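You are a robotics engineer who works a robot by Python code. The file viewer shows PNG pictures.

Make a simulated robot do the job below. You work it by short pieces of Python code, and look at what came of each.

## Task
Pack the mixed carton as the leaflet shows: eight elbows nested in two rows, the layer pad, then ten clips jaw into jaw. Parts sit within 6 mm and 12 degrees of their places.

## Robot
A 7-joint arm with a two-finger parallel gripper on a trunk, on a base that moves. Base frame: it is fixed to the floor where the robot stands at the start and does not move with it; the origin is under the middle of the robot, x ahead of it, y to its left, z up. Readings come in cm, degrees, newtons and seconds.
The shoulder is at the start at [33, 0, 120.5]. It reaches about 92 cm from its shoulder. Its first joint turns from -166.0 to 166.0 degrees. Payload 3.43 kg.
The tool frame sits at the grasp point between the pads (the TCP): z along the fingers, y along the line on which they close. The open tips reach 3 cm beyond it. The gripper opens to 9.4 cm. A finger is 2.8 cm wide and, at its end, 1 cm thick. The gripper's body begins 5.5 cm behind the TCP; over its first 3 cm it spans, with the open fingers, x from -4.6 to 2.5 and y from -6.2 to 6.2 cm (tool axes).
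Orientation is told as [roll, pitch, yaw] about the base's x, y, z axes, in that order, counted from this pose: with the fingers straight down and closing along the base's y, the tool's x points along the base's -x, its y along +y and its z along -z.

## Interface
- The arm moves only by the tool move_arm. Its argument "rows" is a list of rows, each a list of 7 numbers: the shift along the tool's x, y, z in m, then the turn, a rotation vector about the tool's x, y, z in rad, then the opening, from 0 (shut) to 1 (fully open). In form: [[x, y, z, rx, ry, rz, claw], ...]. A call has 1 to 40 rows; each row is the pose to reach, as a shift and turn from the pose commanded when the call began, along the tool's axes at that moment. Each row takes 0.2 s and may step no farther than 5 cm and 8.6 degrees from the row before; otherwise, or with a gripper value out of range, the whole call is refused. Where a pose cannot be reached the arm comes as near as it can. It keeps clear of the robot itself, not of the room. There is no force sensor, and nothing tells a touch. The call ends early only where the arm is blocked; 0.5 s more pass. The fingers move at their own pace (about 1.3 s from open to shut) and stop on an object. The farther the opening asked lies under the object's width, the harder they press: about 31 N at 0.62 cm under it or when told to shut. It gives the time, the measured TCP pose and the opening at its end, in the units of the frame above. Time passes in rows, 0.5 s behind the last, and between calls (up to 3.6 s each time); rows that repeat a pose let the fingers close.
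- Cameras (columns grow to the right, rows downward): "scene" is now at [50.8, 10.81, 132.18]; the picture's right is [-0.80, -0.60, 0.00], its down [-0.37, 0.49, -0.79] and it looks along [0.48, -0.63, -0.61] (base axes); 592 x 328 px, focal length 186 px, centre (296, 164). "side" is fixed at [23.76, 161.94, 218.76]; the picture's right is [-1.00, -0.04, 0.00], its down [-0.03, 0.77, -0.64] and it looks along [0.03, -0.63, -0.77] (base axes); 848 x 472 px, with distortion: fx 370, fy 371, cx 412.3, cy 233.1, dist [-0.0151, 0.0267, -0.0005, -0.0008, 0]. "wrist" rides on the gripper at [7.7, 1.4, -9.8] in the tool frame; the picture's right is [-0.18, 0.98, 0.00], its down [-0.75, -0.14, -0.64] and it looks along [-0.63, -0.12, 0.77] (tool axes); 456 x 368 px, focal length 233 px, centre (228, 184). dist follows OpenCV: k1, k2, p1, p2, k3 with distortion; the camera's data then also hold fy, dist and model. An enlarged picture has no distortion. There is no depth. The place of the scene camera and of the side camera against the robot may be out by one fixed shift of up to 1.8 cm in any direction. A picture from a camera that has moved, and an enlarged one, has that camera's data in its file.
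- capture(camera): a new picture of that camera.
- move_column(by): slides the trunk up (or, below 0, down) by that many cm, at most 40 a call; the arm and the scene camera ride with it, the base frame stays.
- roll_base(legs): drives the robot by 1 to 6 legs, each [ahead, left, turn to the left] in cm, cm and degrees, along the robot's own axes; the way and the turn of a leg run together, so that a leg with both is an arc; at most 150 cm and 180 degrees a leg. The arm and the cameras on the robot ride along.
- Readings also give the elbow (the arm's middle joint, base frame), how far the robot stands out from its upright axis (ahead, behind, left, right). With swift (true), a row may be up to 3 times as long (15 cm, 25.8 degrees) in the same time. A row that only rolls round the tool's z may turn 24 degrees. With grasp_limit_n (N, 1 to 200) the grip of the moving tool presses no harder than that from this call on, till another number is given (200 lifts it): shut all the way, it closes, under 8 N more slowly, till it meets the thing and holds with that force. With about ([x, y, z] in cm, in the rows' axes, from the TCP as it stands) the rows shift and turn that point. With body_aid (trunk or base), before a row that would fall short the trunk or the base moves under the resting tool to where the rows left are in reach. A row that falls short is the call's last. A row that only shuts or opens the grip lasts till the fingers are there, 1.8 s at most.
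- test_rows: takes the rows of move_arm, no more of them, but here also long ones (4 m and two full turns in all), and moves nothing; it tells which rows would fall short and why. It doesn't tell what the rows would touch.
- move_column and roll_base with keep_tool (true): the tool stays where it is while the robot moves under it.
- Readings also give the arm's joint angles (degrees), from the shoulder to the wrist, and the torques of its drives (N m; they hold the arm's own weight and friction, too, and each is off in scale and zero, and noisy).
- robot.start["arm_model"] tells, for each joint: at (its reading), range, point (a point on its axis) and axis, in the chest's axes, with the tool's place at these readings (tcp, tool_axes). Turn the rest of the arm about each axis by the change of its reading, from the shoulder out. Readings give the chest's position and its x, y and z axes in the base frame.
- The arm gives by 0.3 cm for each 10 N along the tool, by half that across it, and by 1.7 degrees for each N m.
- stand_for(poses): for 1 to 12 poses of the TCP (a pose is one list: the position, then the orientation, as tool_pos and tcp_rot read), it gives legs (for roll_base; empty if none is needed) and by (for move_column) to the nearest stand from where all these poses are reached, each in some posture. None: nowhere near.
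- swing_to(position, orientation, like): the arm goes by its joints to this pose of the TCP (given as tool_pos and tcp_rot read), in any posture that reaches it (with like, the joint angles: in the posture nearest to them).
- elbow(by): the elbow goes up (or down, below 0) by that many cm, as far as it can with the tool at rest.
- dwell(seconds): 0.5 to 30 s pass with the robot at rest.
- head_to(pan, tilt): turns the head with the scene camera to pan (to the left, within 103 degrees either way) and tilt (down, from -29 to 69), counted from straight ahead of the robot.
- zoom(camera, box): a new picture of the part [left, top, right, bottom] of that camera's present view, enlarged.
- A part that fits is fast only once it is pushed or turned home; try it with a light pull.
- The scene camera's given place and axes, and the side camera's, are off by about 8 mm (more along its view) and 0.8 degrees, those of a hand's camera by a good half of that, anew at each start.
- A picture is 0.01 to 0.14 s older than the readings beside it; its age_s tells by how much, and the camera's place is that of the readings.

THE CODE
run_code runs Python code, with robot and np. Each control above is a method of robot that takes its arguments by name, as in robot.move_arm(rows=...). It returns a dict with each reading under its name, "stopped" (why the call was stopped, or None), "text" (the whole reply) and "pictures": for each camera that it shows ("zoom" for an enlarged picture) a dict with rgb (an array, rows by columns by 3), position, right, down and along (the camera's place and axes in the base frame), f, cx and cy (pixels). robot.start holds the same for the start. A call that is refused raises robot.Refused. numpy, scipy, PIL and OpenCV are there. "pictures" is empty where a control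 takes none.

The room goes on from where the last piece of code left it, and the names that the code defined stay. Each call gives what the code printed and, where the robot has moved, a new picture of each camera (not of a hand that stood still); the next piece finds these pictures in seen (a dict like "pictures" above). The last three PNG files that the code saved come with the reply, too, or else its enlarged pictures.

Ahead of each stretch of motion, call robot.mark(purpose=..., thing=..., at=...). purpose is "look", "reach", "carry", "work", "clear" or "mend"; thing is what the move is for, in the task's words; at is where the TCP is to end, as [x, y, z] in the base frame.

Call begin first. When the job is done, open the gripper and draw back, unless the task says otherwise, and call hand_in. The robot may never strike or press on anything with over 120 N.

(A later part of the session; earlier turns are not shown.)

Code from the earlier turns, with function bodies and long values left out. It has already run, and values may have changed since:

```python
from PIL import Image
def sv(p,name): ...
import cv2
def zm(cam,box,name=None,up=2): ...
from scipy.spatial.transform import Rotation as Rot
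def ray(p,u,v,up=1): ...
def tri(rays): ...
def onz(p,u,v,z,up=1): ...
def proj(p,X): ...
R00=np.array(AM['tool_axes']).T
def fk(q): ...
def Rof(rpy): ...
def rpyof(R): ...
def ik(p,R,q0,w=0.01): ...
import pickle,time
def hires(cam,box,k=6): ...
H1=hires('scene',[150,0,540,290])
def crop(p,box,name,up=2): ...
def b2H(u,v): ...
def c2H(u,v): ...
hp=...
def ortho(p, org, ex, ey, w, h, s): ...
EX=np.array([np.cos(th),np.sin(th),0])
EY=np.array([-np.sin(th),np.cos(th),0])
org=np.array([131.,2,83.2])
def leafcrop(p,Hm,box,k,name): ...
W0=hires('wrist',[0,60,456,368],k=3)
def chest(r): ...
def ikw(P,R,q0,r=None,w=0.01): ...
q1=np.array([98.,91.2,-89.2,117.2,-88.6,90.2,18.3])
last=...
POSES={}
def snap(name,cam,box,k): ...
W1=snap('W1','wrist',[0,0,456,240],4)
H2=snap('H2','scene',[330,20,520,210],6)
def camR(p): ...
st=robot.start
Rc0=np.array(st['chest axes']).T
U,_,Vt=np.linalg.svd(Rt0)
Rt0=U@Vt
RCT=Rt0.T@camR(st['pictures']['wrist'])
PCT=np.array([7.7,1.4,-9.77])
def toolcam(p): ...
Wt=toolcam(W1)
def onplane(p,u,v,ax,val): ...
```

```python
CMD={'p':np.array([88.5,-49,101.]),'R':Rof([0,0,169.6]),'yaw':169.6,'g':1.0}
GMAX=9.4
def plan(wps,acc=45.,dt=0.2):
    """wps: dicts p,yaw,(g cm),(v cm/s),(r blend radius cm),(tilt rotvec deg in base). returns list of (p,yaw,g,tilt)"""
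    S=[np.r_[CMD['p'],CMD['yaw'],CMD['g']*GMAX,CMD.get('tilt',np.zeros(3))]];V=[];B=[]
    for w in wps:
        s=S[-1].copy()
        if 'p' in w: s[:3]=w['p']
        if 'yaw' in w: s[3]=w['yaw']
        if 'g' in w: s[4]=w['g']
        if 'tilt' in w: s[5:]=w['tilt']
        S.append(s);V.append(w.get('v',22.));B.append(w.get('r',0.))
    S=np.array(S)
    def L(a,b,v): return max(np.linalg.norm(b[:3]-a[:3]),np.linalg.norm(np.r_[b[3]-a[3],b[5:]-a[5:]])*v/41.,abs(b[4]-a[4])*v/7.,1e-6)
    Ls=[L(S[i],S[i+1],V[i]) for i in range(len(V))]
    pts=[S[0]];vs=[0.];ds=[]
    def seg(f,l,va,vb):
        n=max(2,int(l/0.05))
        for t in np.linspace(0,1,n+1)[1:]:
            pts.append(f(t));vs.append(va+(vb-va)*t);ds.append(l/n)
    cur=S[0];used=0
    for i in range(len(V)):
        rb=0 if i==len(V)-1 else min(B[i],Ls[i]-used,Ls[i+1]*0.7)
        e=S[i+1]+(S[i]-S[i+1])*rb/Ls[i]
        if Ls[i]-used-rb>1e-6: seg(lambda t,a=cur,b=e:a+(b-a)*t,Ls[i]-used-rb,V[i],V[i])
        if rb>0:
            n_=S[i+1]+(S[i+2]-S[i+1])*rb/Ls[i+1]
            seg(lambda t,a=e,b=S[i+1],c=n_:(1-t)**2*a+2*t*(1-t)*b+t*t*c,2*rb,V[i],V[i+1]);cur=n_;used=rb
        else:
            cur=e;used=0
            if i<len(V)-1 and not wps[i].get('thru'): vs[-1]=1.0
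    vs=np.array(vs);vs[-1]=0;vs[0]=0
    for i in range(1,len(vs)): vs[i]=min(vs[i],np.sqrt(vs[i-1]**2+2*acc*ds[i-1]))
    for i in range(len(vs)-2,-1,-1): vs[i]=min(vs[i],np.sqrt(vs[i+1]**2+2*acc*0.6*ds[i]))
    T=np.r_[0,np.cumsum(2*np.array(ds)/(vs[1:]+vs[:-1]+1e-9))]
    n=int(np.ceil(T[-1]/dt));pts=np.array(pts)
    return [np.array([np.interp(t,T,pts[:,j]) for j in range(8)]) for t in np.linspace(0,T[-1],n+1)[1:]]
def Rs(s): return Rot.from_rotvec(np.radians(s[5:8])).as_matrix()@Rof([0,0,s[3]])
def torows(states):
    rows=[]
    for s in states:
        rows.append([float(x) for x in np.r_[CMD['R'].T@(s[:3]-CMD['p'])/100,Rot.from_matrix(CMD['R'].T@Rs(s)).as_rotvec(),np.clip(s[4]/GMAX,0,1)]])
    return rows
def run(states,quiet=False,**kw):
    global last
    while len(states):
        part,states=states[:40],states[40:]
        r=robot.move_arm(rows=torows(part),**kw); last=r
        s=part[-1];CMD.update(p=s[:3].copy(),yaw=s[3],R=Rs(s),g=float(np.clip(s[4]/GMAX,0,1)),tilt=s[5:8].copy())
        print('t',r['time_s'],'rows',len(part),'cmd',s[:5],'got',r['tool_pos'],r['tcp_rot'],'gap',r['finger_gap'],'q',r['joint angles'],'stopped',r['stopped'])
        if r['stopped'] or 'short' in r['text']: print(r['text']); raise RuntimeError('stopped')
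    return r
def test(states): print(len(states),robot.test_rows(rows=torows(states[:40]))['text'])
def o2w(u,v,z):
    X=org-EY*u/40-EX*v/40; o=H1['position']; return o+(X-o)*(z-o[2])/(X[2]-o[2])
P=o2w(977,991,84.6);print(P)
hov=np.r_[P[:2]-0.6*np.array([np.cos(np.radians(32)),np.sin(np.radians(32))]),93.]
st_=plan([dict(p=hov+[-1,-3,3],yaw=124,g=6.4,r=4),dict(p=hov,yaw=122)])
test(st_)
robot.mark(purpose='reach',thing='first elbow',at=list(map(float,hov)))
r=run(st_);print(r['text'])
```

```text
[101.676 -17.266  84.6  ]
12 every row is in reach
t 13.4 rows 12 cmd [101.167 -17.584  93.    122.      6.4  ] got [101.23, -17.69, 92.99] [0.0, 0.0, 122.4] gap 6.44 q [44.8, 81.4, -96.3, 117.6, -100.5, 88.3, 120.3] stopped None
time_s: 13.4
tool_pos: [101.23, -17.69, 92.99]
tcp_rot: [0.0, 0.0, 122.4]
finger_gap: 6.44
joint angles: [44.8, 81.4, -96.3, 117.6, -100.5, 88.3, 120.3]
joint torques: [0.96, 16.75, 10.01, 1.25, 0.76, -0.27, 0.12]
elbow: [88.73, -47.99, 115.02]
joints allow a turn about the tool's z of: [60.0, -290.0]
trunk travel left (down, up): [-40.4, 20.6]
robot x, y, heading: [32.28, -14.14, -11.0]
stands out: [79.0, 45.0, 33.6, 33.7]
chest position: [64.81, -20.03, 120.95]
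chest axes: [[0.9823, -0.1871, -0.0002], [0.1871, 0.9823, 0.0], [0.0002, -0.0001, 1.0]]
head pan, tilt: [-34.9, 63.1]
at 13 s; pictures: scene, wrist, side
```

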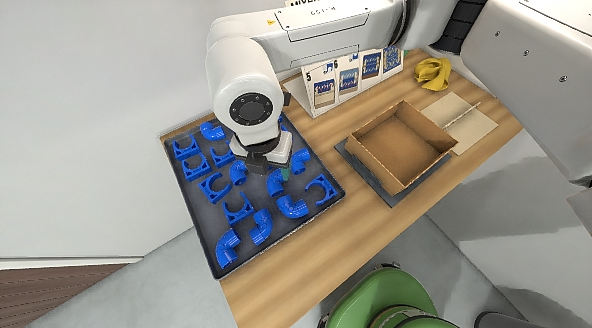

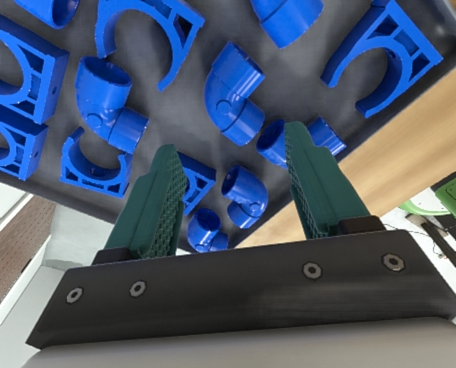

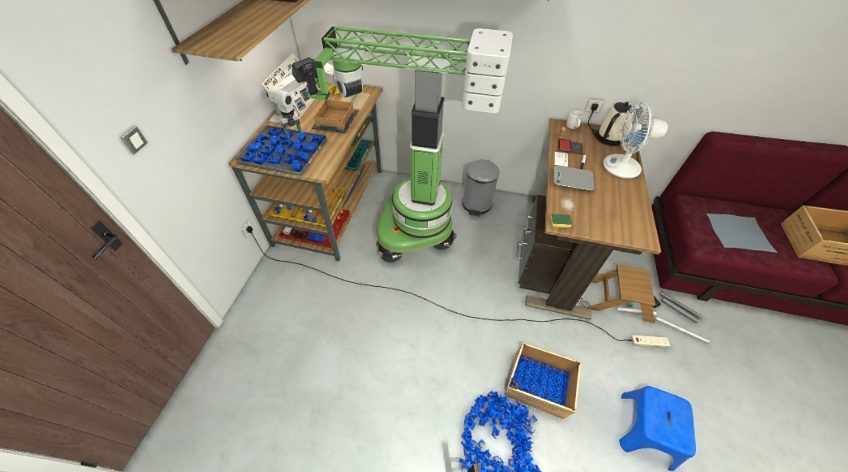

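```python
W2=snap('W2','wrist',[0,0,456,262],4)
Image.fromarray(W2['rgb']).save('a.png')
H3=snap('H3','scene',[215,90,345,230],6)
crop(H3,[0,0,780,840],'b.png',2)
for p in (W2,H3): print({a:b for a,b in p.items() if a not in('rgb','r')})
Rt=camR(W2)@RCT.T; print(rpyof(Rt),W2['position']-Rt@PCT)
# top view of clip k1 from W2
ctr=np.array([92.,-26.,83.]);im=ortho(W2,ctr+5*EX+5*EY,-EY,-EX,10,10,120);Image.fromarray(im).save('c.png')
```

```text
{'position': array([104.11, -24.86, 102.64]), 'right': array([-0.93 , -0.368, -0.001]), 'down': array([-0.282,  0.712,  0.643]), 'along': array([-0.236,  0.598, -0.766]), 'f': 932.8, 'cx': 912.0, 'cy': 736.0, 'age_s': 0.031, 'cam': 'wrist'}
{'position': array([ 84.72,  -8.4 , 128.58]), 'right': array([-0.716, -0.698,  0.   ]), 'down': array([-0.623,  0.638, -0.453]), 'along': array([ 0.316, -0.324, -0.892]), 'f': 1116.0, 'cx': 486.0, 'cy': 444.0, 'age_s': 0.045, 'cam': 'scene'}
[ -0.058  -0.091 122.167] [101.196 -17.578  92.884]
at 13 s; pictures: a.png, b.png, c.png
```

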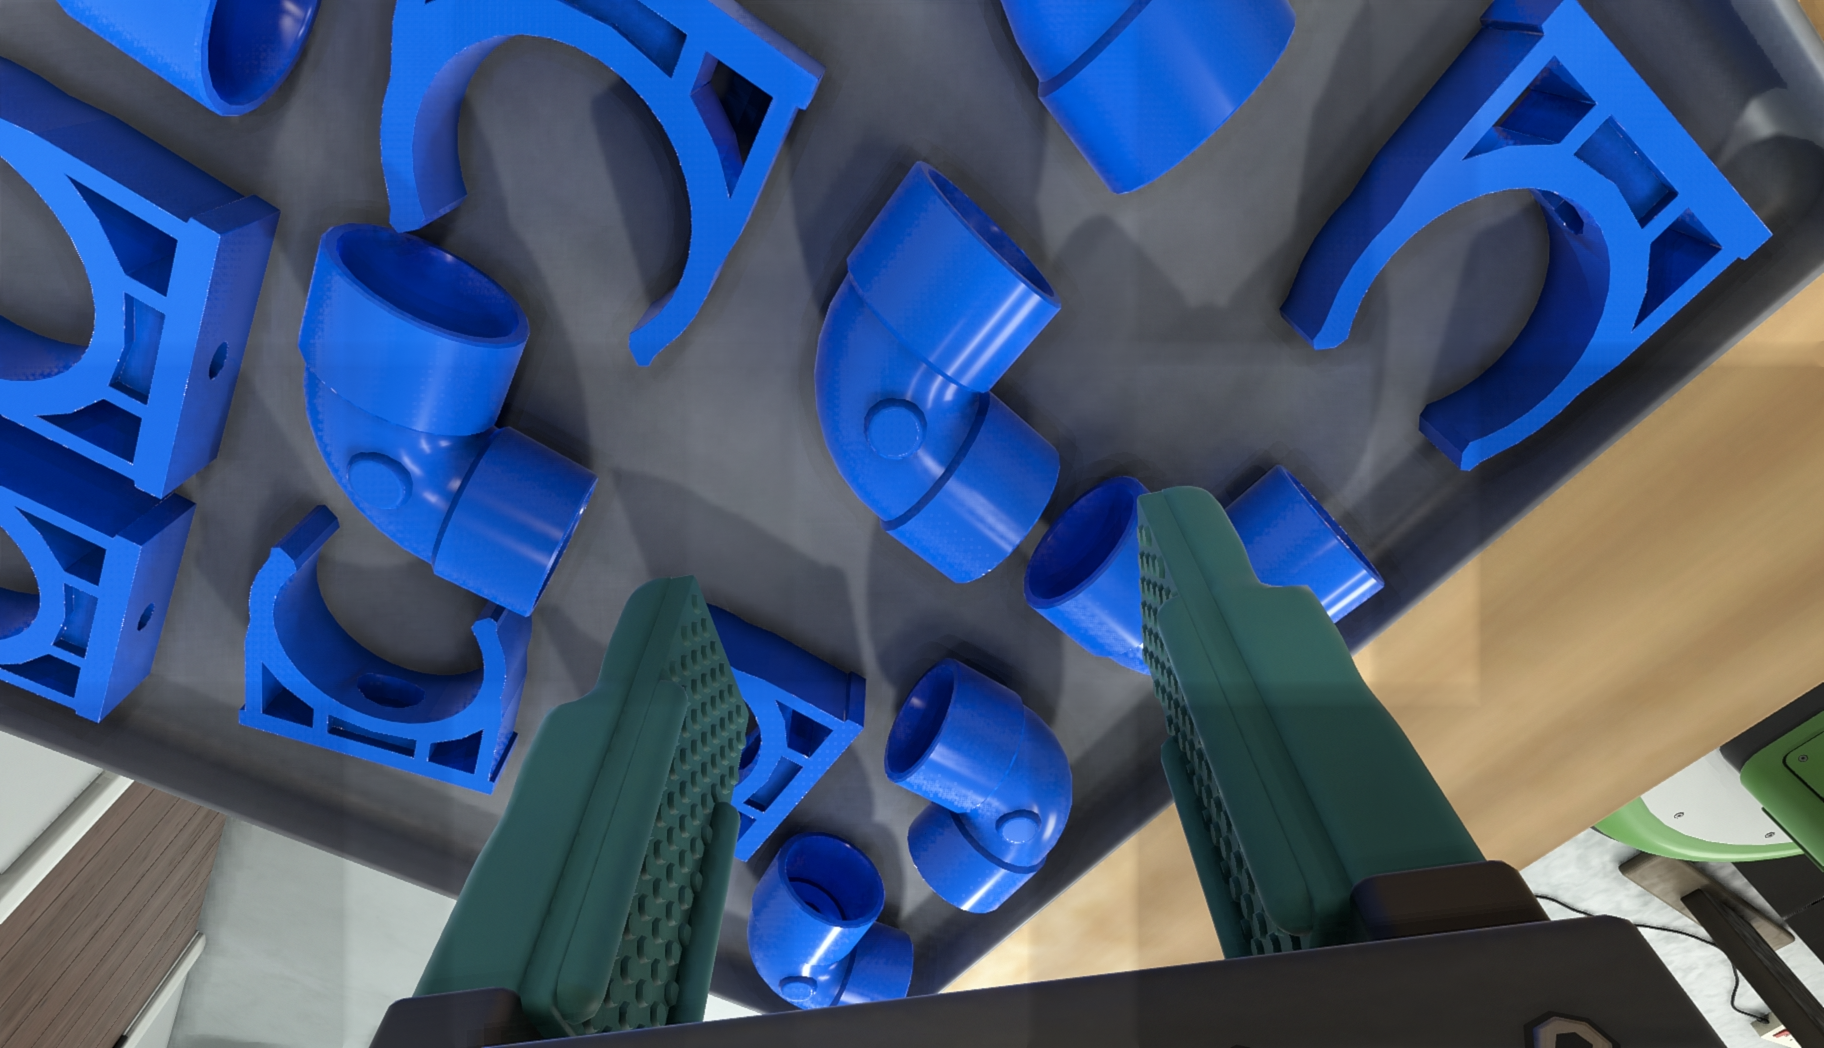

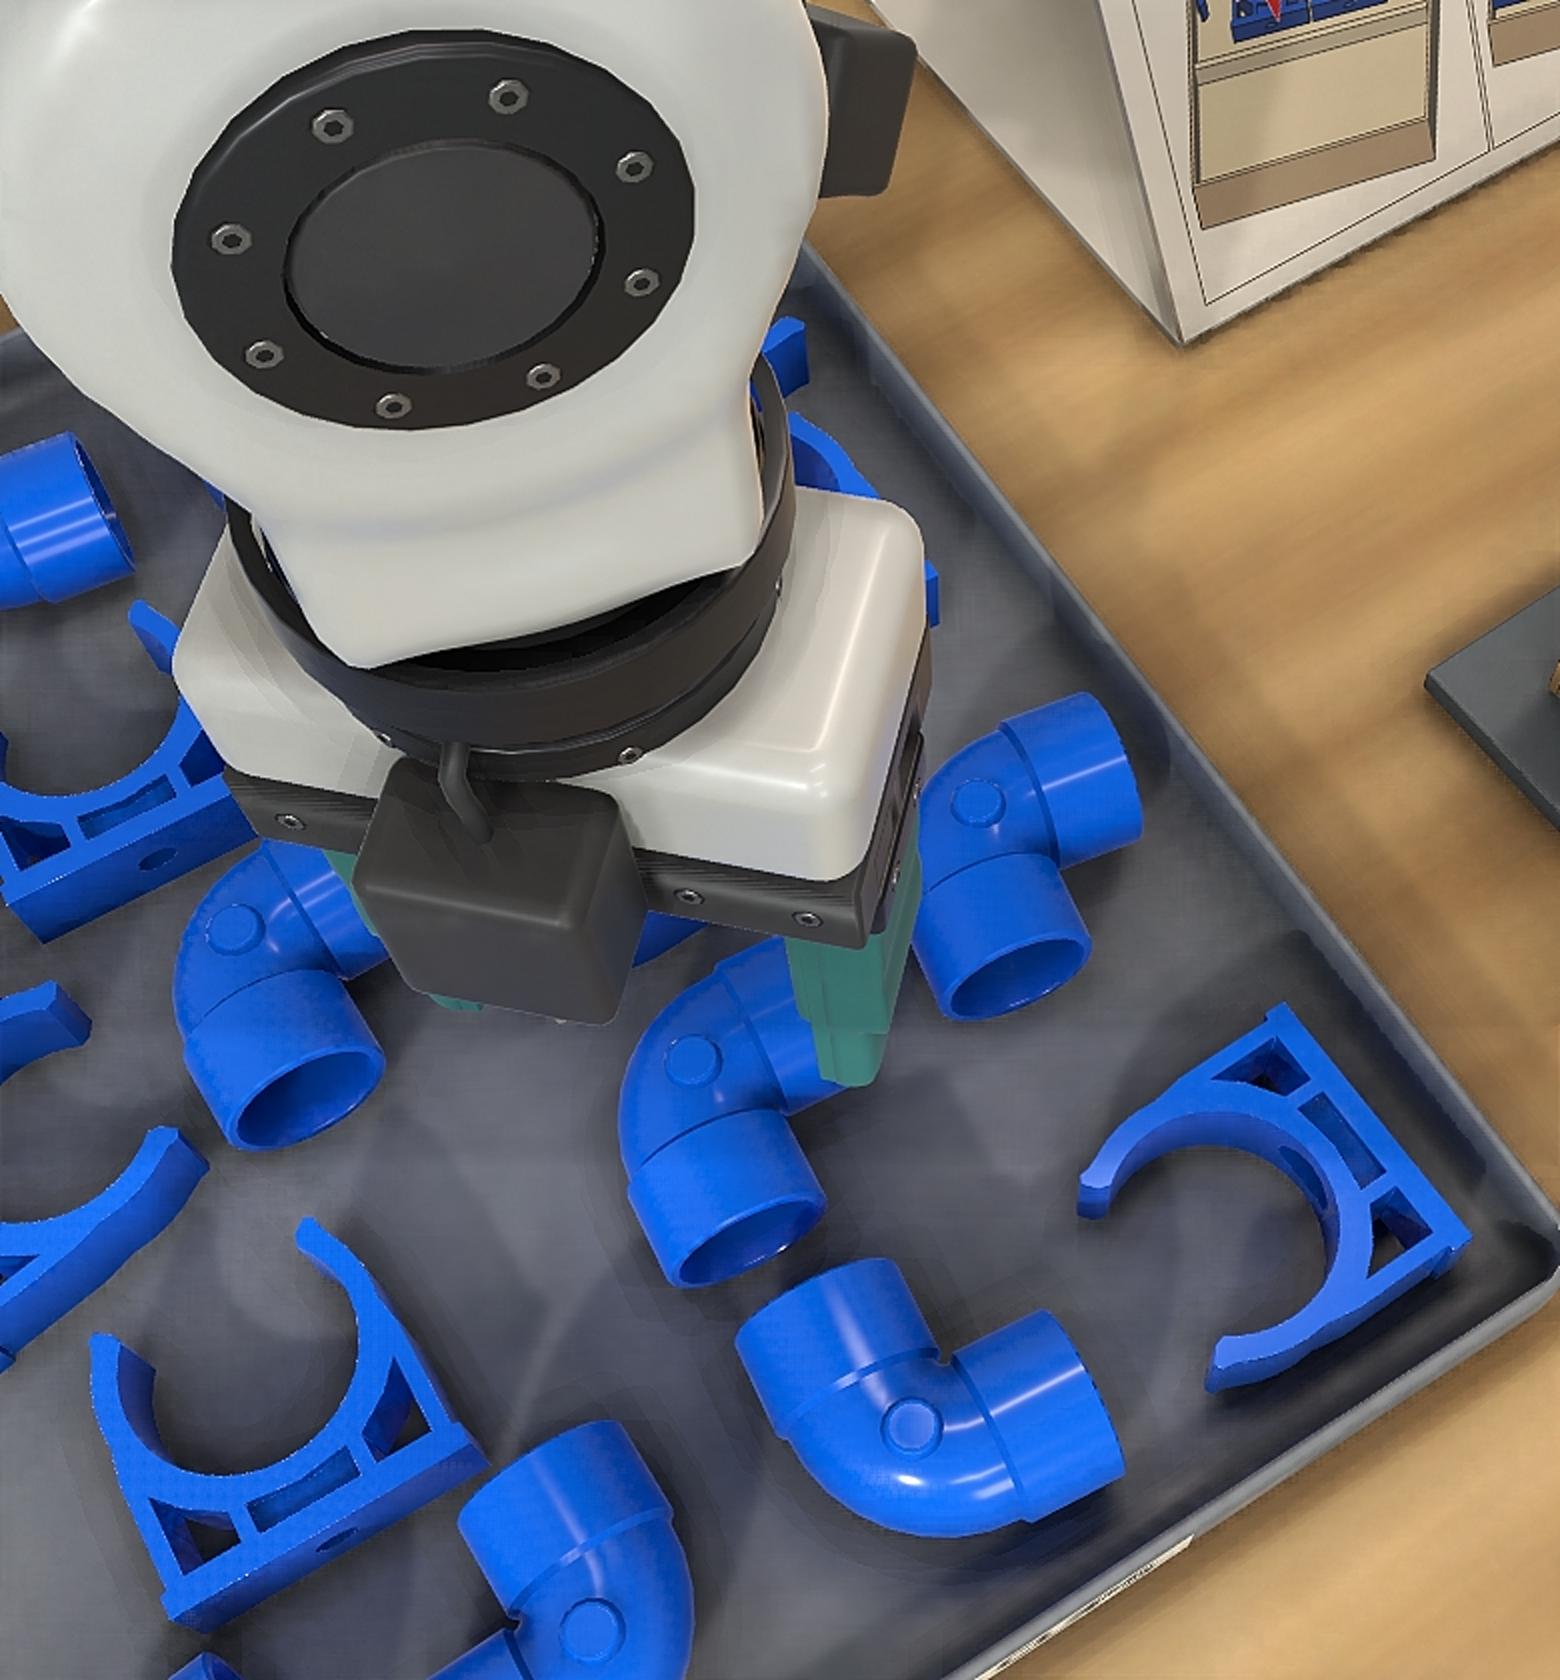

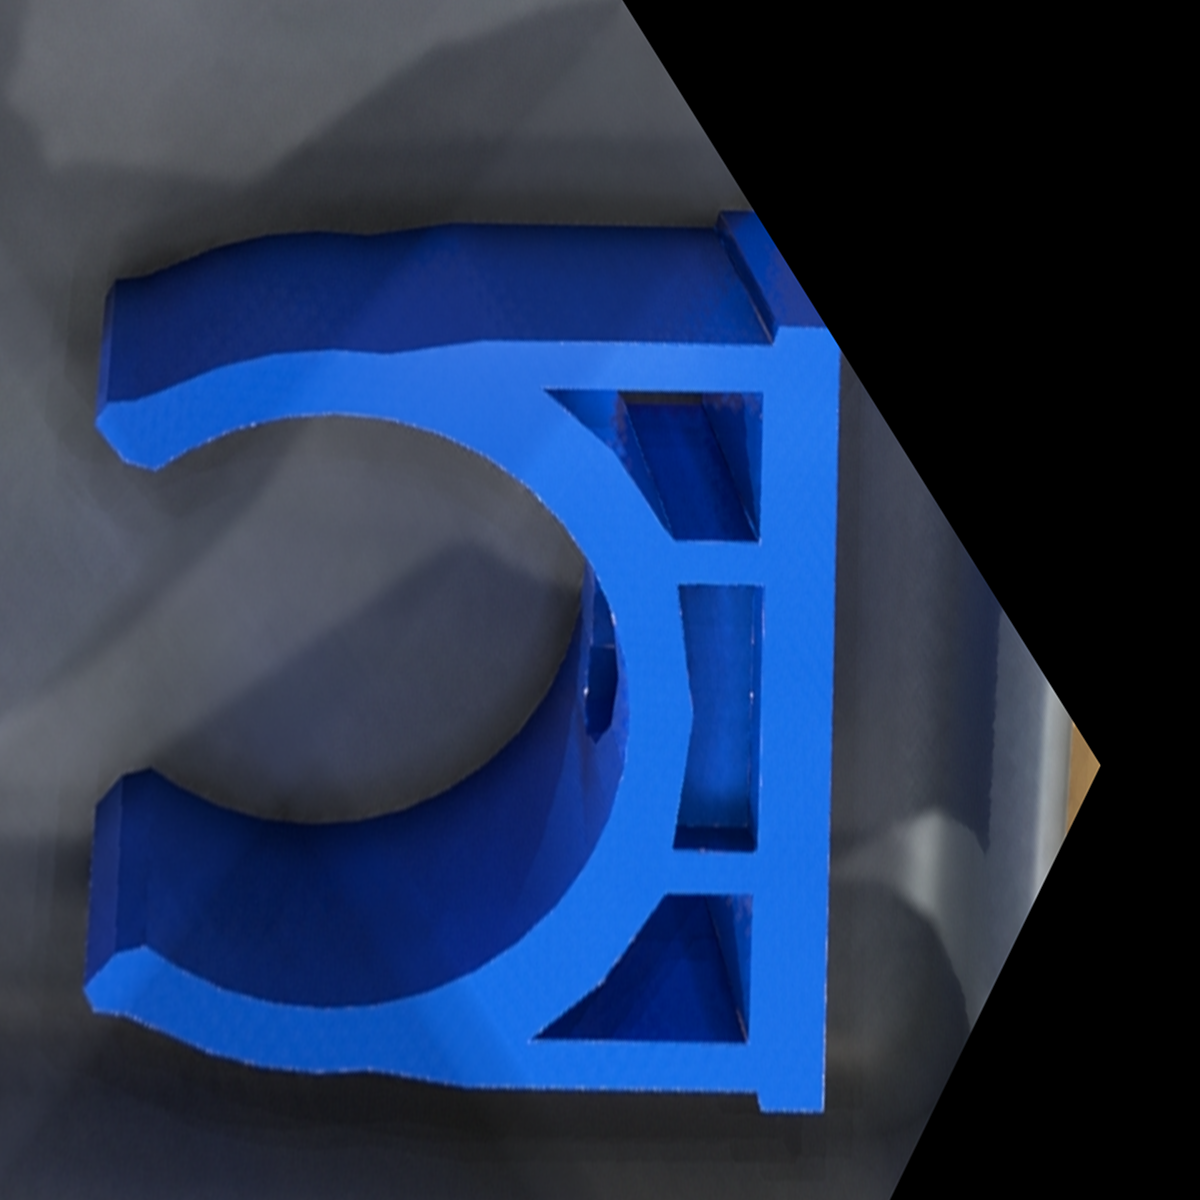

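```python
src_fit=r'''
from scipy.ndimage import map_coordinates,gaussian_filter
from scipy.special import erf
Q=0.70710678
def poseRT(v):
    # x,y,yaw(deg),dz,rx,ry(deg, about own axes)
    return Rot.from_euler('ZYX',[v[2],v[5],v[4]],degrees=True).as_matrix(),np.array([v[0],v[1],v[3]])
def seg3(a,b,step,n=None,trim=0.06):
    a=np.array(a,float);b=np.array(b,float);l=np.linalg.norm(b-a)
    t=((np.arange(n)+.5)/n)[:,None]
    return a+(b-a)*t,np.tile((b-a)/l,(n,1))
def elbow_c(sh,cam):
    Rb,rt,rs,a0,a1,rin,zb,rb=sh
    P=[];T=[];Z=np.array([0,0,1.])
    ph=np.linspace(0,2*np.pi,56,endpoint=False)[:,None]
    for k in (1,-1):
        d=np.array([-Q,k*Q,0]);e=np.array([Q,k*Q,0])
        for a,r in ((a1-0.01,rs-0.01),(a1,rin),(a0,rs-0.01)):
            P.append(Rb*e+a*d+r*(np.cos(ph)*e+np.sin(ph)*Z));T.append(-np.sin(ph)*e+np.cos(ph)*Z)
        w=cam-Rb*e;b=np.arctan2(w@Z,w@e);g=np.arccos(min(rs/np.hypot(w@Z,w@e),1))
        for s in (1,-1):
            n=np.cos(b+s*g)*e+np.sin(b+s*g)*Z
            p,t=seg3(Rb*e+(a0+.1)*d+rs*n,Rb*e+(a1-.1)*d+rs*n,0,14);P.append(p);T.append(t)
    th=np.radians(np.linspace(-43,43,34))[:,None]
    e=np.c_[np.cos(th),np.sin(th),0*th];w=cam-Rb*e;we=(w*e).sum(1)[:,None];wz=w[:,2:3]
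    b=np.arctan2(wz,we);g=np.arccos(np.minimum(rt/np.hypot(wz,we),1))
    for s in (1,-1):
        p=Rb*e+rt*(np.cos(b+s*g)*e+np.sin(b+s*g)*Z);t=np.gradient(p,axis=0);P.append(p);T.append(t/(np.linalg.norm(t,axis=1)[:,None]+1e-9))
    ph=ph[::3]
    P.append(np.c_[Rb+rb*np.cos(ph),rb*np.sin(ph),zb+0*ph]);T.append(np.c_[-np.sin(ph),np.cos(ph),0*ph])
    return np.vstack(P),np.vstack(T)
def elbow_s(sh,X):
    Rb,rt,rs,a0,a1,rin,zb,rb=sh
    u=X[...,0];v=np.abs(X[...,1]);z=X[...,2]
    a=Q*(v-u);r=Q*(u+v)
    rho=np.hypot(r-Rb,z)
    ds=np.maximum(np.maximum(rho-rs,rin-rho),np.maximum(a0-a,a-a1))
    dt=np.maximum(np.hypot(np.hypot(u,v)-Rb,z)-rt,a-a0)
    return np.minimum(ds,dt)
CL0=np.array([0.52,3.275,3.115,2.98,3.80,2.99,4.25,3.01,4.9,2.9,5.75,2.57,6.05,2.53,6.17,2.37,5.95,2.09,4.16,2.47,5.67,2.4,0.62,1.47,2.71,2.44,1.36,1.11])
def clip_out(sh):
    h=[(0,sh[1]),(sh[0],sh[1]),(sh[0],sh[2]),(sh[3],sh[2])]+[(sh[i],sh[i+1]) for i in range(4,18,2)]
    c,R,si=sh[18:21];a0=np.arccos((si-c)/R)
    h+=[(c+R*np.cos(a),R*np.sin(a)) for a in np.linspace(a0,np.pi,19)]
    h=np.array(h);return np.vstack([h,(h*[1,-1])[-2::-1]])
_co=clip_out(CL0);_cn=np.maximum(1,(np.linalg.norm(np.roll(_co,-1,0)-_co,axis=1)/0.2).astype(int))
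_ci=np.repeat(np.arange(len(_co)),_cn);_ct=np.concatenate([(np.arange(n)+.5)/n for n in _cn])[:,None]
def clip_c(sh,cam):
    o=clip_out(sh);H=sh[21];d=np.roll(o,-1,0)-o
    p=o[_ci]+d[_ci]*_ct;t=(d/np.linalg.norm(d,axis=1)[:,None])[_ci];n=len(p)
    P=[np.c_[p,np.full(n,H/2)],np.c_[p,np.full(n,-H/2)]];T=[np.c_[t,np.zeros(n)]]*2
    for k in (1,-1):
        for i in (0,1,8,9,11):
            a,b=seg3([o[i,0],k*o[i,1],-H/2+.15],[o[i,0],k*o[i,1],H/2-.15],0,6);P.append(a);T.append(b)
        s0,t0,t1,s1,s2,t2=sh[22:28]
        for a,b,m in (((s0,t0+.1),(s0,t1-.1),5),((s0+.1,t1),(s1-.2,t1),7),((s0+.1,t0),(s2-.1,t0),3),((s0,.05),(s0,t2-.1),5),((s0+.1,t2),(s2-.2,t2),3)):
            a,b=seg3([a[0],k*a[1],H/2],[b[0],k*b[1],H/2],0,m);P.append(a);T.append(b)
    return np.vstack(P),np.vstack(T)
_cache={}
def clip_s(sh,X):
    key=np.round(sh,3).tobytes()
    if key not in _cache:
        from scipy.ndimage import distance_transform_edt as edt
        m=np.zeros((1000,1000),np.uint8);cv2.fillPoly(m,[np.round((clip_out(sh)+[2,5])*100*16).astype(np.int32)],1,shift=4)
        _cache.clear();_cache[key]=(edt(1-m)-edt(m))/100
    D=_cache[key];i=np.clip(((X[...,0]+2)*100+.5).astype(int),0,999);j=np.clip(((X[...,1]+5)*100+.5).astype(int),0,999)
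    return np.maximum(D[j,i],np.abs(X[...,2])-sh[21]/2)
def rect(hx,hy,z,n,x0=0):
    c=[(x0+hx,hy),(x0-hx,hy),(x0-hx,-hy),(x0+hx,-hy)];o=[seg3([*c[i],z],[*c[(i+1)%4],z],0,n) for i in range(4)]
    return [a for a,b in o],[b for a,b in o]
def vert(hx,hy,z0,z1,n):
    o=[seg3([a*hx,b*hy,z0],[a*hx,b*hy,z1],0,n) for a in(1,-1) for b in (1,-1)]
    return [a for a,b in o],[b for a,b in o]
def carton_c(sh,cam):
    hx,hy,t,dep,ht=sh;P=[];T=[]
    for a,b in (rect(hx,hy,0,40),rect(hx+t,hy+t,0,40),rect(hx,hy,-dep,30),rect(hx+t,hy+t,-ht,20),vert(hx,hy,-dep+.3,-.3,10),vert(hx+t,hy+t,-ht+.3,-.3,10)): P+=a;T+=b
    return np.vstack(P),np.vstack(T)
def box(X,h): return (np.abs(X)-h).max(-1)
def carton_s(sh,X):
    hx,hy,t,dep,ht=sh
    return np.maximum(box(X+[0,0,ht/2],[hx+t,hy+t,ht/2]),-box(X-[0,0,10-dep],[hx,hy,10]))
def pad_c(sh,cam):
    hx,hy,t,rw,rh,rl=sh;P=[];T=[]
    for a,b in (rect(hx,hy,0,36),rect(hx,hy,-t,16)): P+=a;T+=b
    for k in (1,-1):
        for a,b,n in (([k*rw,-rl,rh],[k*rw,rl,rh],36),([-rw,k*rl,rh],[rw,k*rl,rh],3),([rw,k*rl,.2],[rw,k*rl,rh-.2],6),([-rw,k*rl,.2],[-rw,k*rl,rh-.2],6)):
            a,b=seg3(a,b,0,n);P.append(a);T.append(b)
    return np.vstack(P),np.vstack(T)
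def pad_s(sh,X):
    hx,hy,t,rw,rh,rl=sh
    return np.minimum(box(X+[0,0,t/2],[hx,hy,t/2]),box(X-[0,0,rh/2],[rw,rl,rh/2]))
KIND={'e':('esh',elbow_c,elbow_s),'k':('ksh',clip_c,clip_s),'c':('csh',carton_c,carton_s),'p':('psh',pad_c,pad_s)}
def objRT(PR,o):
    R,t=poseRT(PR[o])
    if o in ONTRAY:
        t=t.copy();t[2]=PR['tray'][0]+(PR['esh'][2] if o[0]=='e' else PR['ksh'][21]/2)
    return R,t
def vcam(PR,v):
    p=POSES[v];d=PR[p['cam']];n=PR.get('n'+v,np.zeros(6));R0=p.setdefault('R0',camR(p))
    R=R0@Rot.from_rotvec(np.radians(d[3:6]+n[3:])).as_matrix();t=p['position']+R0@(d[:3]+n[:3])
    return dict(position=t,right=R[:,0],down=R[:,1],along=R[:,2],f=p['f']*(1+d[6]/100),cx=p['cx'],cy=p['cy'],rgb=p['rgb'])
def contour(PR,c,o):
    R,t=objRT(PR,o);k=KIND[o[0]]
    P,T=k[1](PR[k[0]],R.T@(c['position']-t));return P@R.T+t,T@R.T
def visible(PR,c,P,objs):
    d=c['position']-P;d/=np.linalg.norm(d,axis=1)[:,None]
    s=np.r_[np.arange(0.12,1,0.06),np.arange(1,9,0.11)]
    X=P[:,None]+d[:,None]*s[None,:,None];ok=np.ones(len(P),bool)
    for o in objs:
        R,t=objRT(PR,o);k=KIND[o[0]]
        if o[0] in 'ek' and np.linalg.norm(X[::5,::8]-t,axis=-1).min()>8.5: continue
        ok&=k[2](PR[k[0]],(X-t)@R).min(1)>-0.015
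    return ok
def prep(v):
    p=POSES[v]
    if 'im' not in p:
        p['im']=gaussian_filter(p['rgb'].astype(np.float32),(0.8,0.8,0))
        im=p['im'];r,g,b=im[...,0],im[...,1],im[...,2]
        teal=((g>r*1.25+6)&(g>b*0.88)).astype(np.uint8)
        teal=cv2.dilate(cv2.morphologyEx(teal,cv2.MORPH_OPEN,np.ones((5,5))),np.ones((13,13)))
        p['bad']=teal>0
        if p['cam']=='wrist':
            k=p['f']/233.2;J,I=np.mgrid[:im.shape[0],:im.shape[1]];u=(I-p['cx'])/k+228;w=(J-p['cy'])/k+184
            p['bad']|=w>268-(u-65)*(268-229)/(405-65)-4
        for poly in p.get('mask',[]):
            m=np.zeros(im.shape[:2],np.uint8);cv2.fillPoly(m,[np.int32(poly)],1);p['bad']|=m>0
    return p
def measure(PR,v,o,objs,win,thr=3.):
    p=prep(v);c=vcam(PR,v);P,T=contour(PR,c,o)
    uv=proj(c,P);t=proj(c,P+T*0.01)-uv;lt=np.linalg.norm(t,axis=1);t/=lt[:,None]+1e-12;n=t[:,::-1]*[1,-1]
    H,W=p['im'].shape[:2];zz=(P-c['position'])@c['along']
    ok=(uv[:,0]>win+3)&(uv[:,0]<W-win-3)&(uv[:,1]>win+3)&(uv[:,1]<H-win-3)&(zz>1)&(lt>0.15*0.01*c['f']/np.abs(zz))
    idx=np.where(ok)[0]
    if len(idx)==0: return None
    idx=idx[~p['bad'][uv[idx,1].astype(int),uv[idx,0].astype(int)]]
    if len(idx)==0: return None
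    idx=idx[visible(PR,c,P[idx],objs)]
    if len(idx)==0: return None
    s=np.arange(-win-1,win+1.01,0.5)
    X=uv[idx,None,None]+n[idx,None,None]*s[None,:,None,None]+t[idx,None,None]*np.array([-1.5,0,1.5])[None,None,:,None]-0.5
    pr=np.stack([map_coordinates(p['im'][...,ch],[X[...,1],X[...,0]],order=1,mode='nearest').mean(2) for ch in range(3)],-1)
    g=np.linalg.norm(pr[:,2:]-pr[:,:-2],axis=-1);s=s[1:-1]
    pk=np.zeros_like(g,bool);pk[:,1:-1]=(g[:,1:-1]>=g[:,:-2])&(g[:,1:-1]>g[:,2:])
    sc=np.where(pk,g*np.exp(-0.5*(s/(0.8*win))**2),0);j=sc.argmax(1).clip(1,len(s)-2);ar=np.arange(len(idx))
    a,b,cc=g[ar,j-1],g[ar,j],g[ar,j+1];off=s[j]+0.25*(a-cc)/np.minimum(a-2*b+cc,-1e-6)
    good=(sc.max(1)>0)&(b>thr)
    w=np.clip(b/14,0.25,1)
    return dict(v=v,o=o,idx=idx[good],m=(uv[idx]+n[idx]*off[:,None])[good],n=n[idx][good],w=w[good],nvis=len(idx))
def resid(PR,ob):
    c=vcam(PR,ob['v'])
    if 'X' in ob: return ob['X'](PR,c)
    P,_=contour(PR,c,ob['o']);return ((proj(c,P[ob['idx']])-ob['m'])*ob['n']).sum(1)*ob['w']
def deps(ob):
    d={POSES[ob['v']]['cam'],'n'+ob['v']}
    if 'X' in ob: return d|set(ob['deps'])
    d|={ob['o'],KIND[ob['o'][0]][0]}
    if ob['o'] in ONTRAY: d.add('tray')
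    return d
def solve(PR,obs,free,prior={},sc=1.,it=4,extra=None):
    fl=[(k,i) for k,ii in free.items() for i in ii];N=len(fl)
    for _ in range(it):
        A=np.zeros((N,N));b=np.zeros(N)
        for ob in obs:
            r0=resid(PR,ob);d=deps(ob);cols=[j for j,(k,i) in enumerate(fl) if k in d]
            if not cols or not len(r0): continue
            J=np.zeros((len(r0),len(cols)))
            for m,j in enumerate(cols):
                k,i=fl[j];PR[k][i]+=1e-4;J[:,m]=(resid(PR,ob)-r0)/1e-4;PR[k][i]-=1e-4
            w=(1/(1+(r0/sc)**2) if not ob.get('hard') else 1+0*r0)*ob.get('W',0.1)
            A[np.ix_(cols,cols)]+=J.T@(J*w[:,None]);b[cols]+=J.T@(r0*w)
        for j,(k,i) in enumerate(fl):
            if k in prior:
                mu,sg=prior[k];sg=np.broadcast_to(sg,PR[k].shape);A[j,j]+=1/sg[i]**2;b[j]+=(PR[k][i]-mu[i])/sg[i]**2
            else: A[j,j]+=1e-2
        dx=-np.linalg.solve(A,b)
        for j,(k,i) in enumerate(fl): PR[k][i]+=dx[j]
    sd=np.sqrt(np.diag(np.linalg.inv(A)));out={}
    for j,(k,i) in enumerate(fl): out.setdefault(k,[]).append(sd[j])
    return {k:np.array(v) for k,v in out.items()}
def draw(PR,v,objs,name,box_=None,up=1,occ=None,col=(255,255,0)):
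    c=vcam(PR,v);im=c['rgb'];l,t=0,0
    if box_ is not None: l,t=box_[:2];im=im[box_[1]:box_[3],box_[0]:box_[2]]
    im=cv2.resize(im,None,fx=up,fy=up,interpolation=cv2.INTER_CUBIC).copy()
    for o in objs:
        P,T=contour(PR,c,o);P=P[((P-c['position'])@c['along'])>1]
        if not len(P): continue
        P=P[visible(PR,c,P,occ or objs)]
        for u,w in ((proj(c,P)-[l,t])*up-0.5):
            if abs(u)<1e4 and abs(w)<1e4: cv2.circle(im,(int(u*16),int(w*16)),20,col,-1,cv2.LINE_AA,4)
    Image.fromarray(im).save(name)
'''
exec(src_fit)
H1['cam']='scene';POSES['H1']=H1;POSES['W0']=W0
PR={'scene':np.zeros(7),'wrist':np.zeros(7),'tray':np.array([80.75]),'esh':np.array([2.0,1.75,1.87,0.0,2.35,1.62,1.85,0.6]),'ksh':CL0.copy(),'csh':np.array([8.95,10.5,0.3,6.6,6.9]),'psh':np.array([8.7,10.25,0.25,0.25,2.5,10.25])}
# first guesses from the rectified tray picture
eb={'e1':((255,1284),47),'e2':((658,1353),-135),'e3':((953,1365),130),'e4':((977,991),42),'e5':((1332,923),35),'e6':((708,643),45),'e7':((1014,332),43),'e8':((676,33),130)}
for k,(uv,ph) in eb.items():
    P=o2w(*uv,84.5);a=np.radians(ph-10.4);PR[k]=np.array([P[0]-2*np.cos(a),P[1]-2*np.sin(a),ph-10.4,0,0,0.])
def a2H(u,v): return (u/1.3,500+v/1.3)
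kb={'k1':((1343,699),(1466,855)),'k2':((805,975),(611,1102)),'k3':((478,931),(364,783)),'k4':((897,474),(997,603)),'k5':((1117,418),(959,491)),'k6':((471,652),(274,746)),'k7':((686,549),(506,632)),'k8':((383,499),(193,579)),'k9':((584,248),(744,197)),'k10':((891,314),(842,193))}
for k,(a,b) in kb.items():
    A=onz(H1,*a2H(*a),83.15);B=onz(H1,*a2H(*b),83.15);d=B-A;m=(A+B)/2
    PR[k]=np.array([m[0],m[1],np.degrees(np.arctan2(d[1],d[0]))-90,0,0,0.]);print(k,PR[k],np.linalg.norm(d))
ONTRAY=set(eb)|set(kb)
PR['c']=np.array([83.9,-48.6,-10.4,87.7,0,0.]);PR['p']=np.array([75.5,-73.8,-10.,80.7,0,0.])
draw(PR,'H1',list(ONTRAY)+['c','p'],'a.png',[0,450,2200,1700],0.9)
```

```text
k1 [ 90.607 -26.953  77.547   0.      0.      0.   ] 6.570722721105091
k2 [100.248  -5.691 -10.637   0.      0.      0.   ] 6.578503883050646
k3 [111.494  -2.754 -91.74    0.      0.      0.   ] 6.872621137196427
k4 [108.164 -22.559  80.359   0.      0.      0.   ] 6.6316755536109735
k5 [108.331 -27.362 -16.418   0.      0.      0.   ] 6.5831123259968845
k6 [117.347  -4.77  -14.905   0.      0.      0.   ] 6.80257208363221
k7 [115.349 -12.546 -15.826   0.      0.      0.   ] 6.657977953340614
k8 [124.972  -6.098 -16.485   0.      0.      0.   ] 6.794631450129232
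k9 [ 127.249  -24.574 -201.787    0.       0.       0.   ] 6.647292490977261
k10 [ 120.239  -29.23  -114.005    0.       0.       0.   ] 6.72552254169225
at 13 s; pictures: a.png
```

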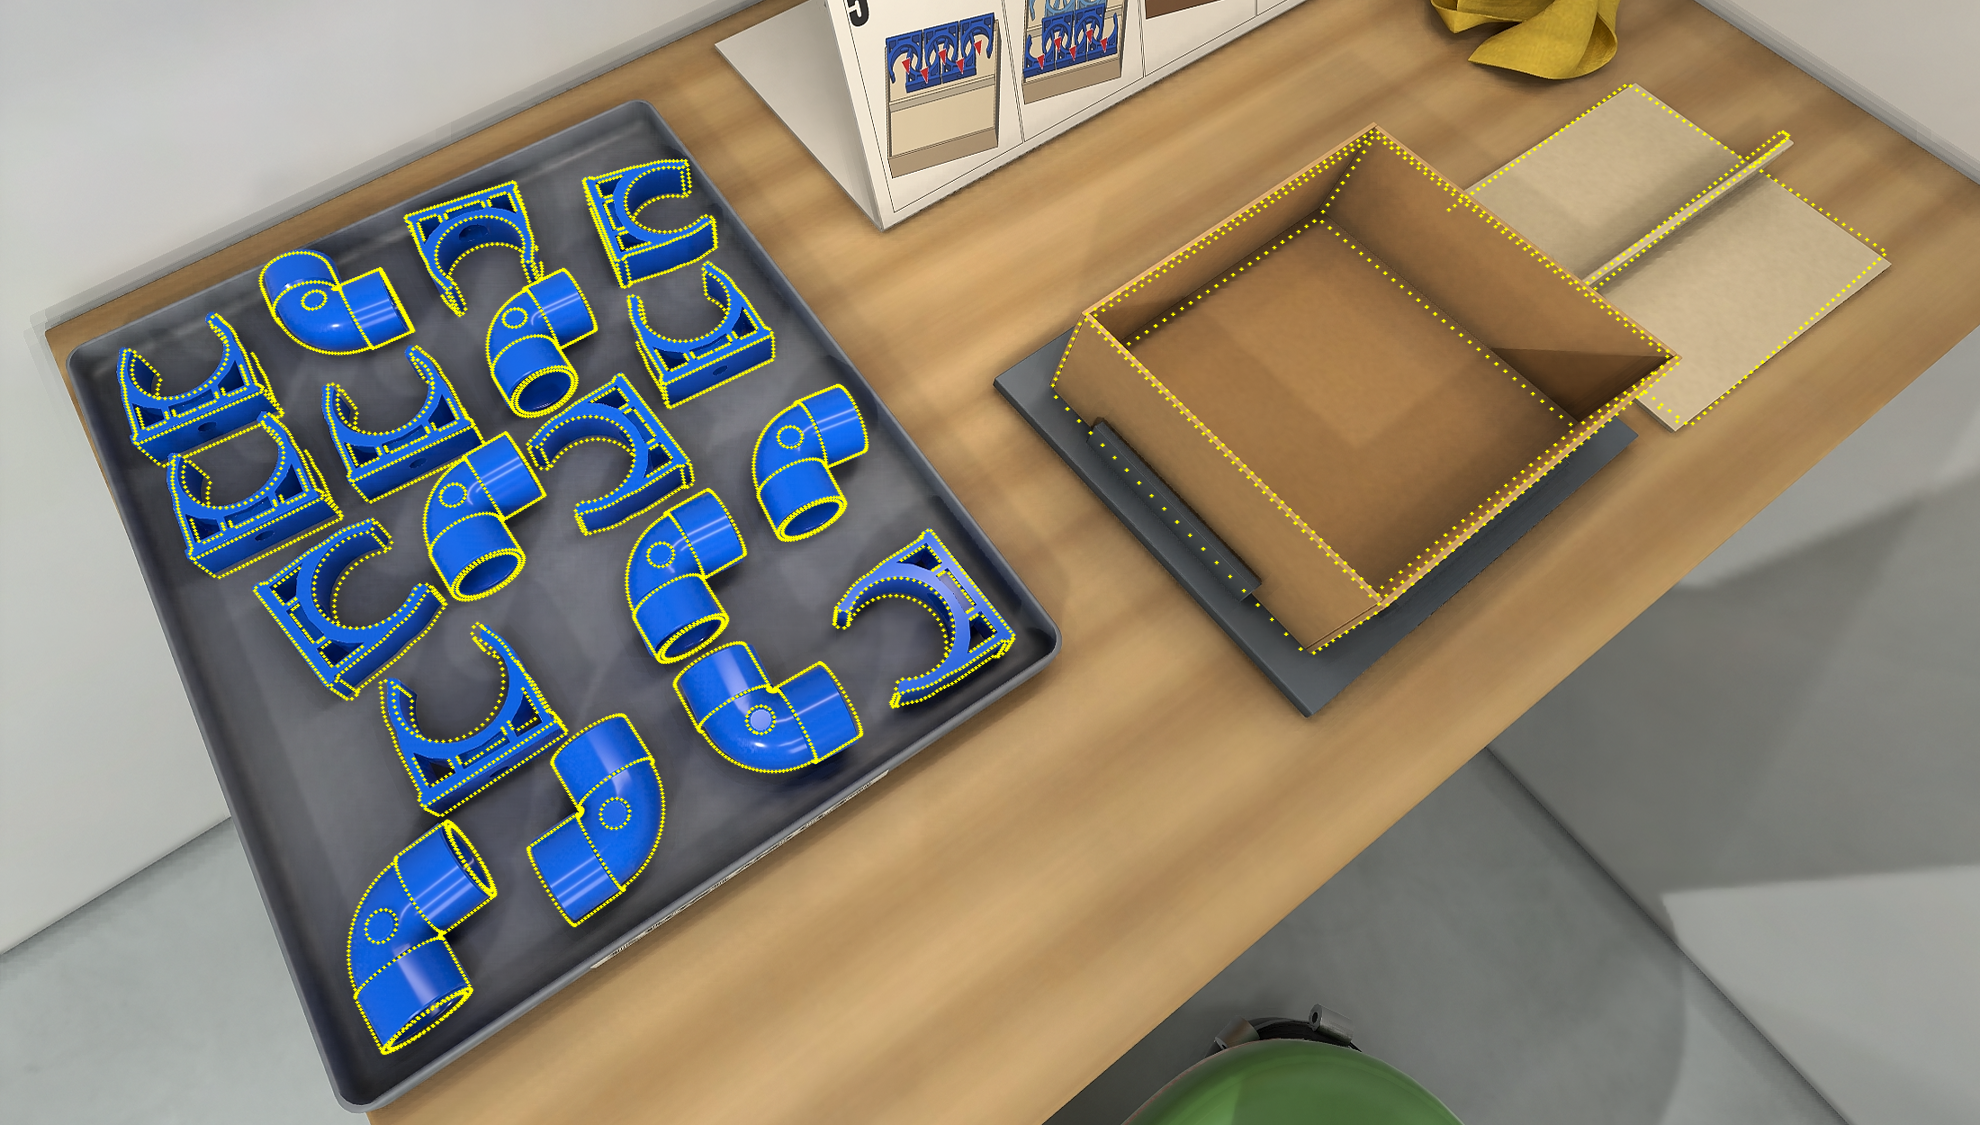

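```python
def ptob(v,o,loc,uv):
    def X(PR,c):
        R,t=objRT(PR,o);return proj(c,R@np.array(loc(PR[KIND[o[0]][0]]))+t)-np.array(uv)
    return dict(v=v,X=X,deps=[o,KIND[o[0]][0],'tray'],W=0.3)
cc=lambda a,b:(lambda s:[a*(s[0]+s[2]),b*(s[1]+s[2]),0])
cb=lambda a,b:(lambda s:[a*(s[0]+s[2]),b*(s[1]+s[2]),-s[4]])
ci=lambda a,b:(lambda s:[a*s[0],b*s[1],-s[3]])
pc_=lambda a,b:(lambda s:[a*s[0],b*s[1],0])
kc=lambda a:(lambda s:[0,a*s[1],s[21]/2])
bo=lambda s:[s[0],0,s[6]]
MP=[ptob('H1','c',cc(1,1),hp['c_farleft']),ptob('H1','c',cc(-1,1),hp['c_nearleft']),ptob('H1','c',cc(-1,-1),hp['c_nearright']),ptob('H1','c',cc(1,-1),hp['c_farright']),ptob('H1','c',cb(-1,1),hp['c_nl_bot']),ptob('H1','c',ci(1,-1),hp['in_fr_bot']),
ptob('H1','p',pc_(-1,1),hp['pad_nl']),ptob('H1','p',pc_(1,-1),hp['pad_fr']),ptob('H1','p',pc_(-1,-1),b2H(1683,423)),
ptob('W1','c',cc(1,1),(430,253)),ptob('W1','c',cc(1,-1),(1455,20)),ptob('W1','c',cc(-1,1),(707,834)),ptob('W1','c',ci(-1,1),(735,711)),ptob('W1','p',pc_(1,1),(1508,142)),ptob('W1','k1',kc(1),(324,596)),ptob('W1','k1',kc(-1),(199,405)),
ptob('W0','c',cc(-1,-1),(767,483)),ptob('W0','p',pc_(-1,1),(693,388)),ptob('W0','p',pc_(1,1),(720,531)),ptob('W0','p',pc_(1,-1),(503,553)),ptob('W0','c',cb(-1,-1),(762,414))]
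for o,a,uv in [('k1',1,(1772,234)),('k4',1,(824,68)),('k7',-1,(221,233)),('k7',1,(160,498)),('k6',-1,(140,546)),('k6',1,(100,722)),('k3',1,(241,721)),('k3',-1,(490,793)),('k2',-1,(864,727)),('k2',1,(745,862))]: MP.append(ptob('W2',o,kc(a),uv))
for o,uv in [('e4',(894,428)),('e6',(378,481)),('e2',(1019,826)),('e1',(798,990))]: MP.append(ptob('W2',o,bo,uv))
ALL=sorted(ONTRAY)+['c','p']
t0=time.time()
for win in (9,6):
    obs=[m for m in (measure(PR,'H1',o,ALL,win) for o in ONTRAY) if m]
    solve(PR,obs,{o:[0,1,2] for o in ONTRAY},sc=2,it=3)
prior={'scene':(np.zeros(7),[1.5,1.5,1.5,.8,.8,.8,.01]),'wrist':(np.zeros(7),[.4,.4,.4,.45,.45,.45,.01]),'esh':(PR['esh'].copy(),.2),'ksh':(CL0.copy(),.1),'csh':(PR['csh'].copy(),[.3,.3,.03,.3,.3]),'psh':(PR['psh'].copy(),.3)}
free={o:[0,1,2] for o in ONTRAY};free.update(c=[0,1,2,3],p=[0,1,2,3],scene=range(6),wrist=range(6),tray=[0],csh=range(5),psh=[0,1])
obs=[m for m in (measure(PR,'H1',o,ALL,4) for o in ONTRAY) if m]
sd=solve(PR,obs+MP,free,prior,sc=6,it=5)
print(time.time()-t0)
for k in ('scene','wrist','tray','c','p','csh','psh'): print(k,PR[k],sd[k])
for m in MP: print(m['v'],m['deps'][0],resid(PR,m).round(1),end='; ')
```

```text
9.927427768707275
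scene [ 0.169 -1.459  0.062 -1.193  0.176  0.212  0.   ] [0.08  0.199 0.347 0.093 0.071 0.057]
wrist [-0.398 -0.014  0.039  0.069  0.326  0.438  0.   ] [0.073 0.257 0.299 0.126 0.096 0.078]
tray [80.533] [0.387]
c [ 83.99  -48.96  -10.248  88.052   0.      0.   ] [0.053 0.038 0.101 0.392]
p [ 75.325 -73.804 -12.78   80.612   0.      0.   ] [0.073 0.105 0.205 0.408]
csh [ 8.984 10.433  0.299  6.383  6.726] [0.036 0.042 0.028 0.097 0.126]
psh [ 8.873 10.279  0.25   0.25   2.5   10.25 ] [0.04  0.067]
H1 c [ 0.2 -0.1]; H1 c [0.5 0. ]; H1 c [-0.1  0.2]; H1 c [-0.7 -0.4]; H1 c [-1.1  0.6]; H1 c [-1.8 -1.2]; H1 p [-1.5  1.9]; H1 p [ 0.1 -0.7]; H1 p [-0.4 -0.4]; W1 c [-0.4 -0.1]; W1 c [0.5 1.1]; W1 c [-0.5 -0.2]; W1 c [ 1.6 -0.2]; W1 p [1.2 0.8]; W1 k1 [-2.4 -1.6]; W1 k1 [-1.1  0.8]; W0 c [ 1.4 -0.8]; W0 p [-0.5 -0.8]; W0 p [0.7 0.7]; W0 p [0.6 0.9]; W0 c [-2.5  1.3]; W2 k1 [ 1.6 -0.6]; W2 k4 [-4.   8.4]; W2 k7 [0.6 1.4]; W2 k7 [ 1.8 -0.9]; W2 k6 [1.5 0.2]; W2 k6 [-1.1  0.1]; W2 k3 [-0.9  2.5]; W2 k3 [1.  1.8]; W2 k2 [0.2 1.1]; W2 k2 [ 1.2 -0.4]; W2 e4 [ 1.7 -6.9]; W2 e6 [-0.8 -5. ]; W2 e2 [-2.2 -0.6]; W2 e1 [-1.8 -4. ];
at 13 s; pictures: none, as the robot has not moved
```

```python
POSES['H3']['mask']=[np.array([(0,0),(920,0),(940,640),(930,900),(890,1090),(800,1090),(610,1030),(420,1020),(210,790),(160,650),(220,520),(0,320)])/2]
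POSES['H2']['mask']=[np.array([(510,780),(700,400),(960,0),(1540,0),(1390,300),(1140,540),(900,680),(620,870)])/1.5]
VO={'H1':ALL,'H2':['c','p'],'H3':['e1','e2','e3','e4','e5','e6','k1','k2'],'W1':['c','p','k1','e3','e5','e4'],'W2':['e1','e2','e3','e4','e5','e6','e7','k1','k2','k3','k4','k6','k7'],'W0':['c','p']}
for v in VO:
    PR.setdefault('n'+v,np.zeros(6));prior['n'+v]=(np.zeros(6),[.02,.02,.02,.02,.02,.02])
free={o:[0,1,2] for o in ONTRAY};free.update(c=[0,1,2,3],p=[0,1,2,3],scene=range(6),wrist=range(6),tray=[0],csh=range(5),psh=range(6),esh=range(8),ksh=range(28))
free.update({'n'+v:range(6) for v in VO})
t0=time.time()
for win,sc in ((7,2),(4,1),(3,.7)):
    obs=[m for m in (measure(PR,v,o,ALL,win if v[0]=='W' else min(win,4)) for v in VO for o in VO[v]) if m]
    sd=solve(PR,obs+(MP if win>5 else []),free,prior,sc=sc,it=2)
    print(win,time.time()-t0,{v:round(float(np.median(np.abs(np.concatenate([resid(PR,m)/m['w'] for m in obs if m['v']==v])))),2) for v in VO})
for k in ['scene','wrist','tray','c','p','csh','psh','esh','ksh']+['n'+v for v in VO]: print(k,PR[k],sd[k] if k in('scene','wrist') else '')
draw(PR,'W2',ALL,'a.png');draw(PR,'W1',ALL,'b.png')
```

```text
7 13.567015409469604 {'H1': 0.41, 'H2': 0.23, 'H3': 0.69, 'W1': 0.48, 'W2': 0.87, 'W0': 0.3}
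4 25.2940936088562 {'H1': 0.31, 'H2': 0.17, 'H3': 0.52, 'W1': 0.29, 'W2': 0.54, 'W0': 0.22}
3 36.419317960739136 {'H1': 0.24, 'H2': 0.15, 'H3': 0.35, 'W1': 0.26, 'W2': 0.42, 'W0': 0.17}
scene [ 0.302 -1.287  0.012 -0.964  0.028  0.248  0.   ] [0.049 0.184 0.346 0.057 0.047 0.041]
wrist [-0.33  -0.065 -0.006  0.022  0.225  0.399  0.   ] [0.032 0.25  0.296 0.043 0.038 0.04 ]
tray [80.682] 
c [ 84.013 -48.969 -10.298  88.091   0.      0.   ] 
p [ 75.339 -73.888 -12.714  80.554   0.      0.   ] 
csh [ 9.045 10.452  0.281  6.433  6.754] 
psh [ 8.875 10.285  0.002  0.226  2.386 10.241] 
esh [1.965 1.735 1.892 0.087 2.275 1.672 1.748 0.556] 
ksh [0.531 3.306 3.152 2.992 3.801 3.018 4.26  3.052 4.934 2.977 5.787 2.639 6.141 2.552 6.243 2.379 5.974 2.069 4.216 2.506 5.718 2.233 0.623 1.492 2.742 2.44  1.36  1.122] 
nH1 [ 0.002 -0.     0.    -0.001  0.001 -0.003] 
nH2 [-0.001  0.001 -0.002 -0.    -0.    -0.001] 
nH3 [-0.001 -0.001  0.002  0.001 -0.     0.004] 
nW1 [-0.002 -0.004  0.006  0.003 -0.009  0.007] 
nW2 [ 0.002  0.002 -0.004  0.001  0.01  -0.006] 
nW0 [-0.     0.002 -0.002 -0.003 -0.    -0.   ]
at 13 s; pictures: a.png, b.png
```

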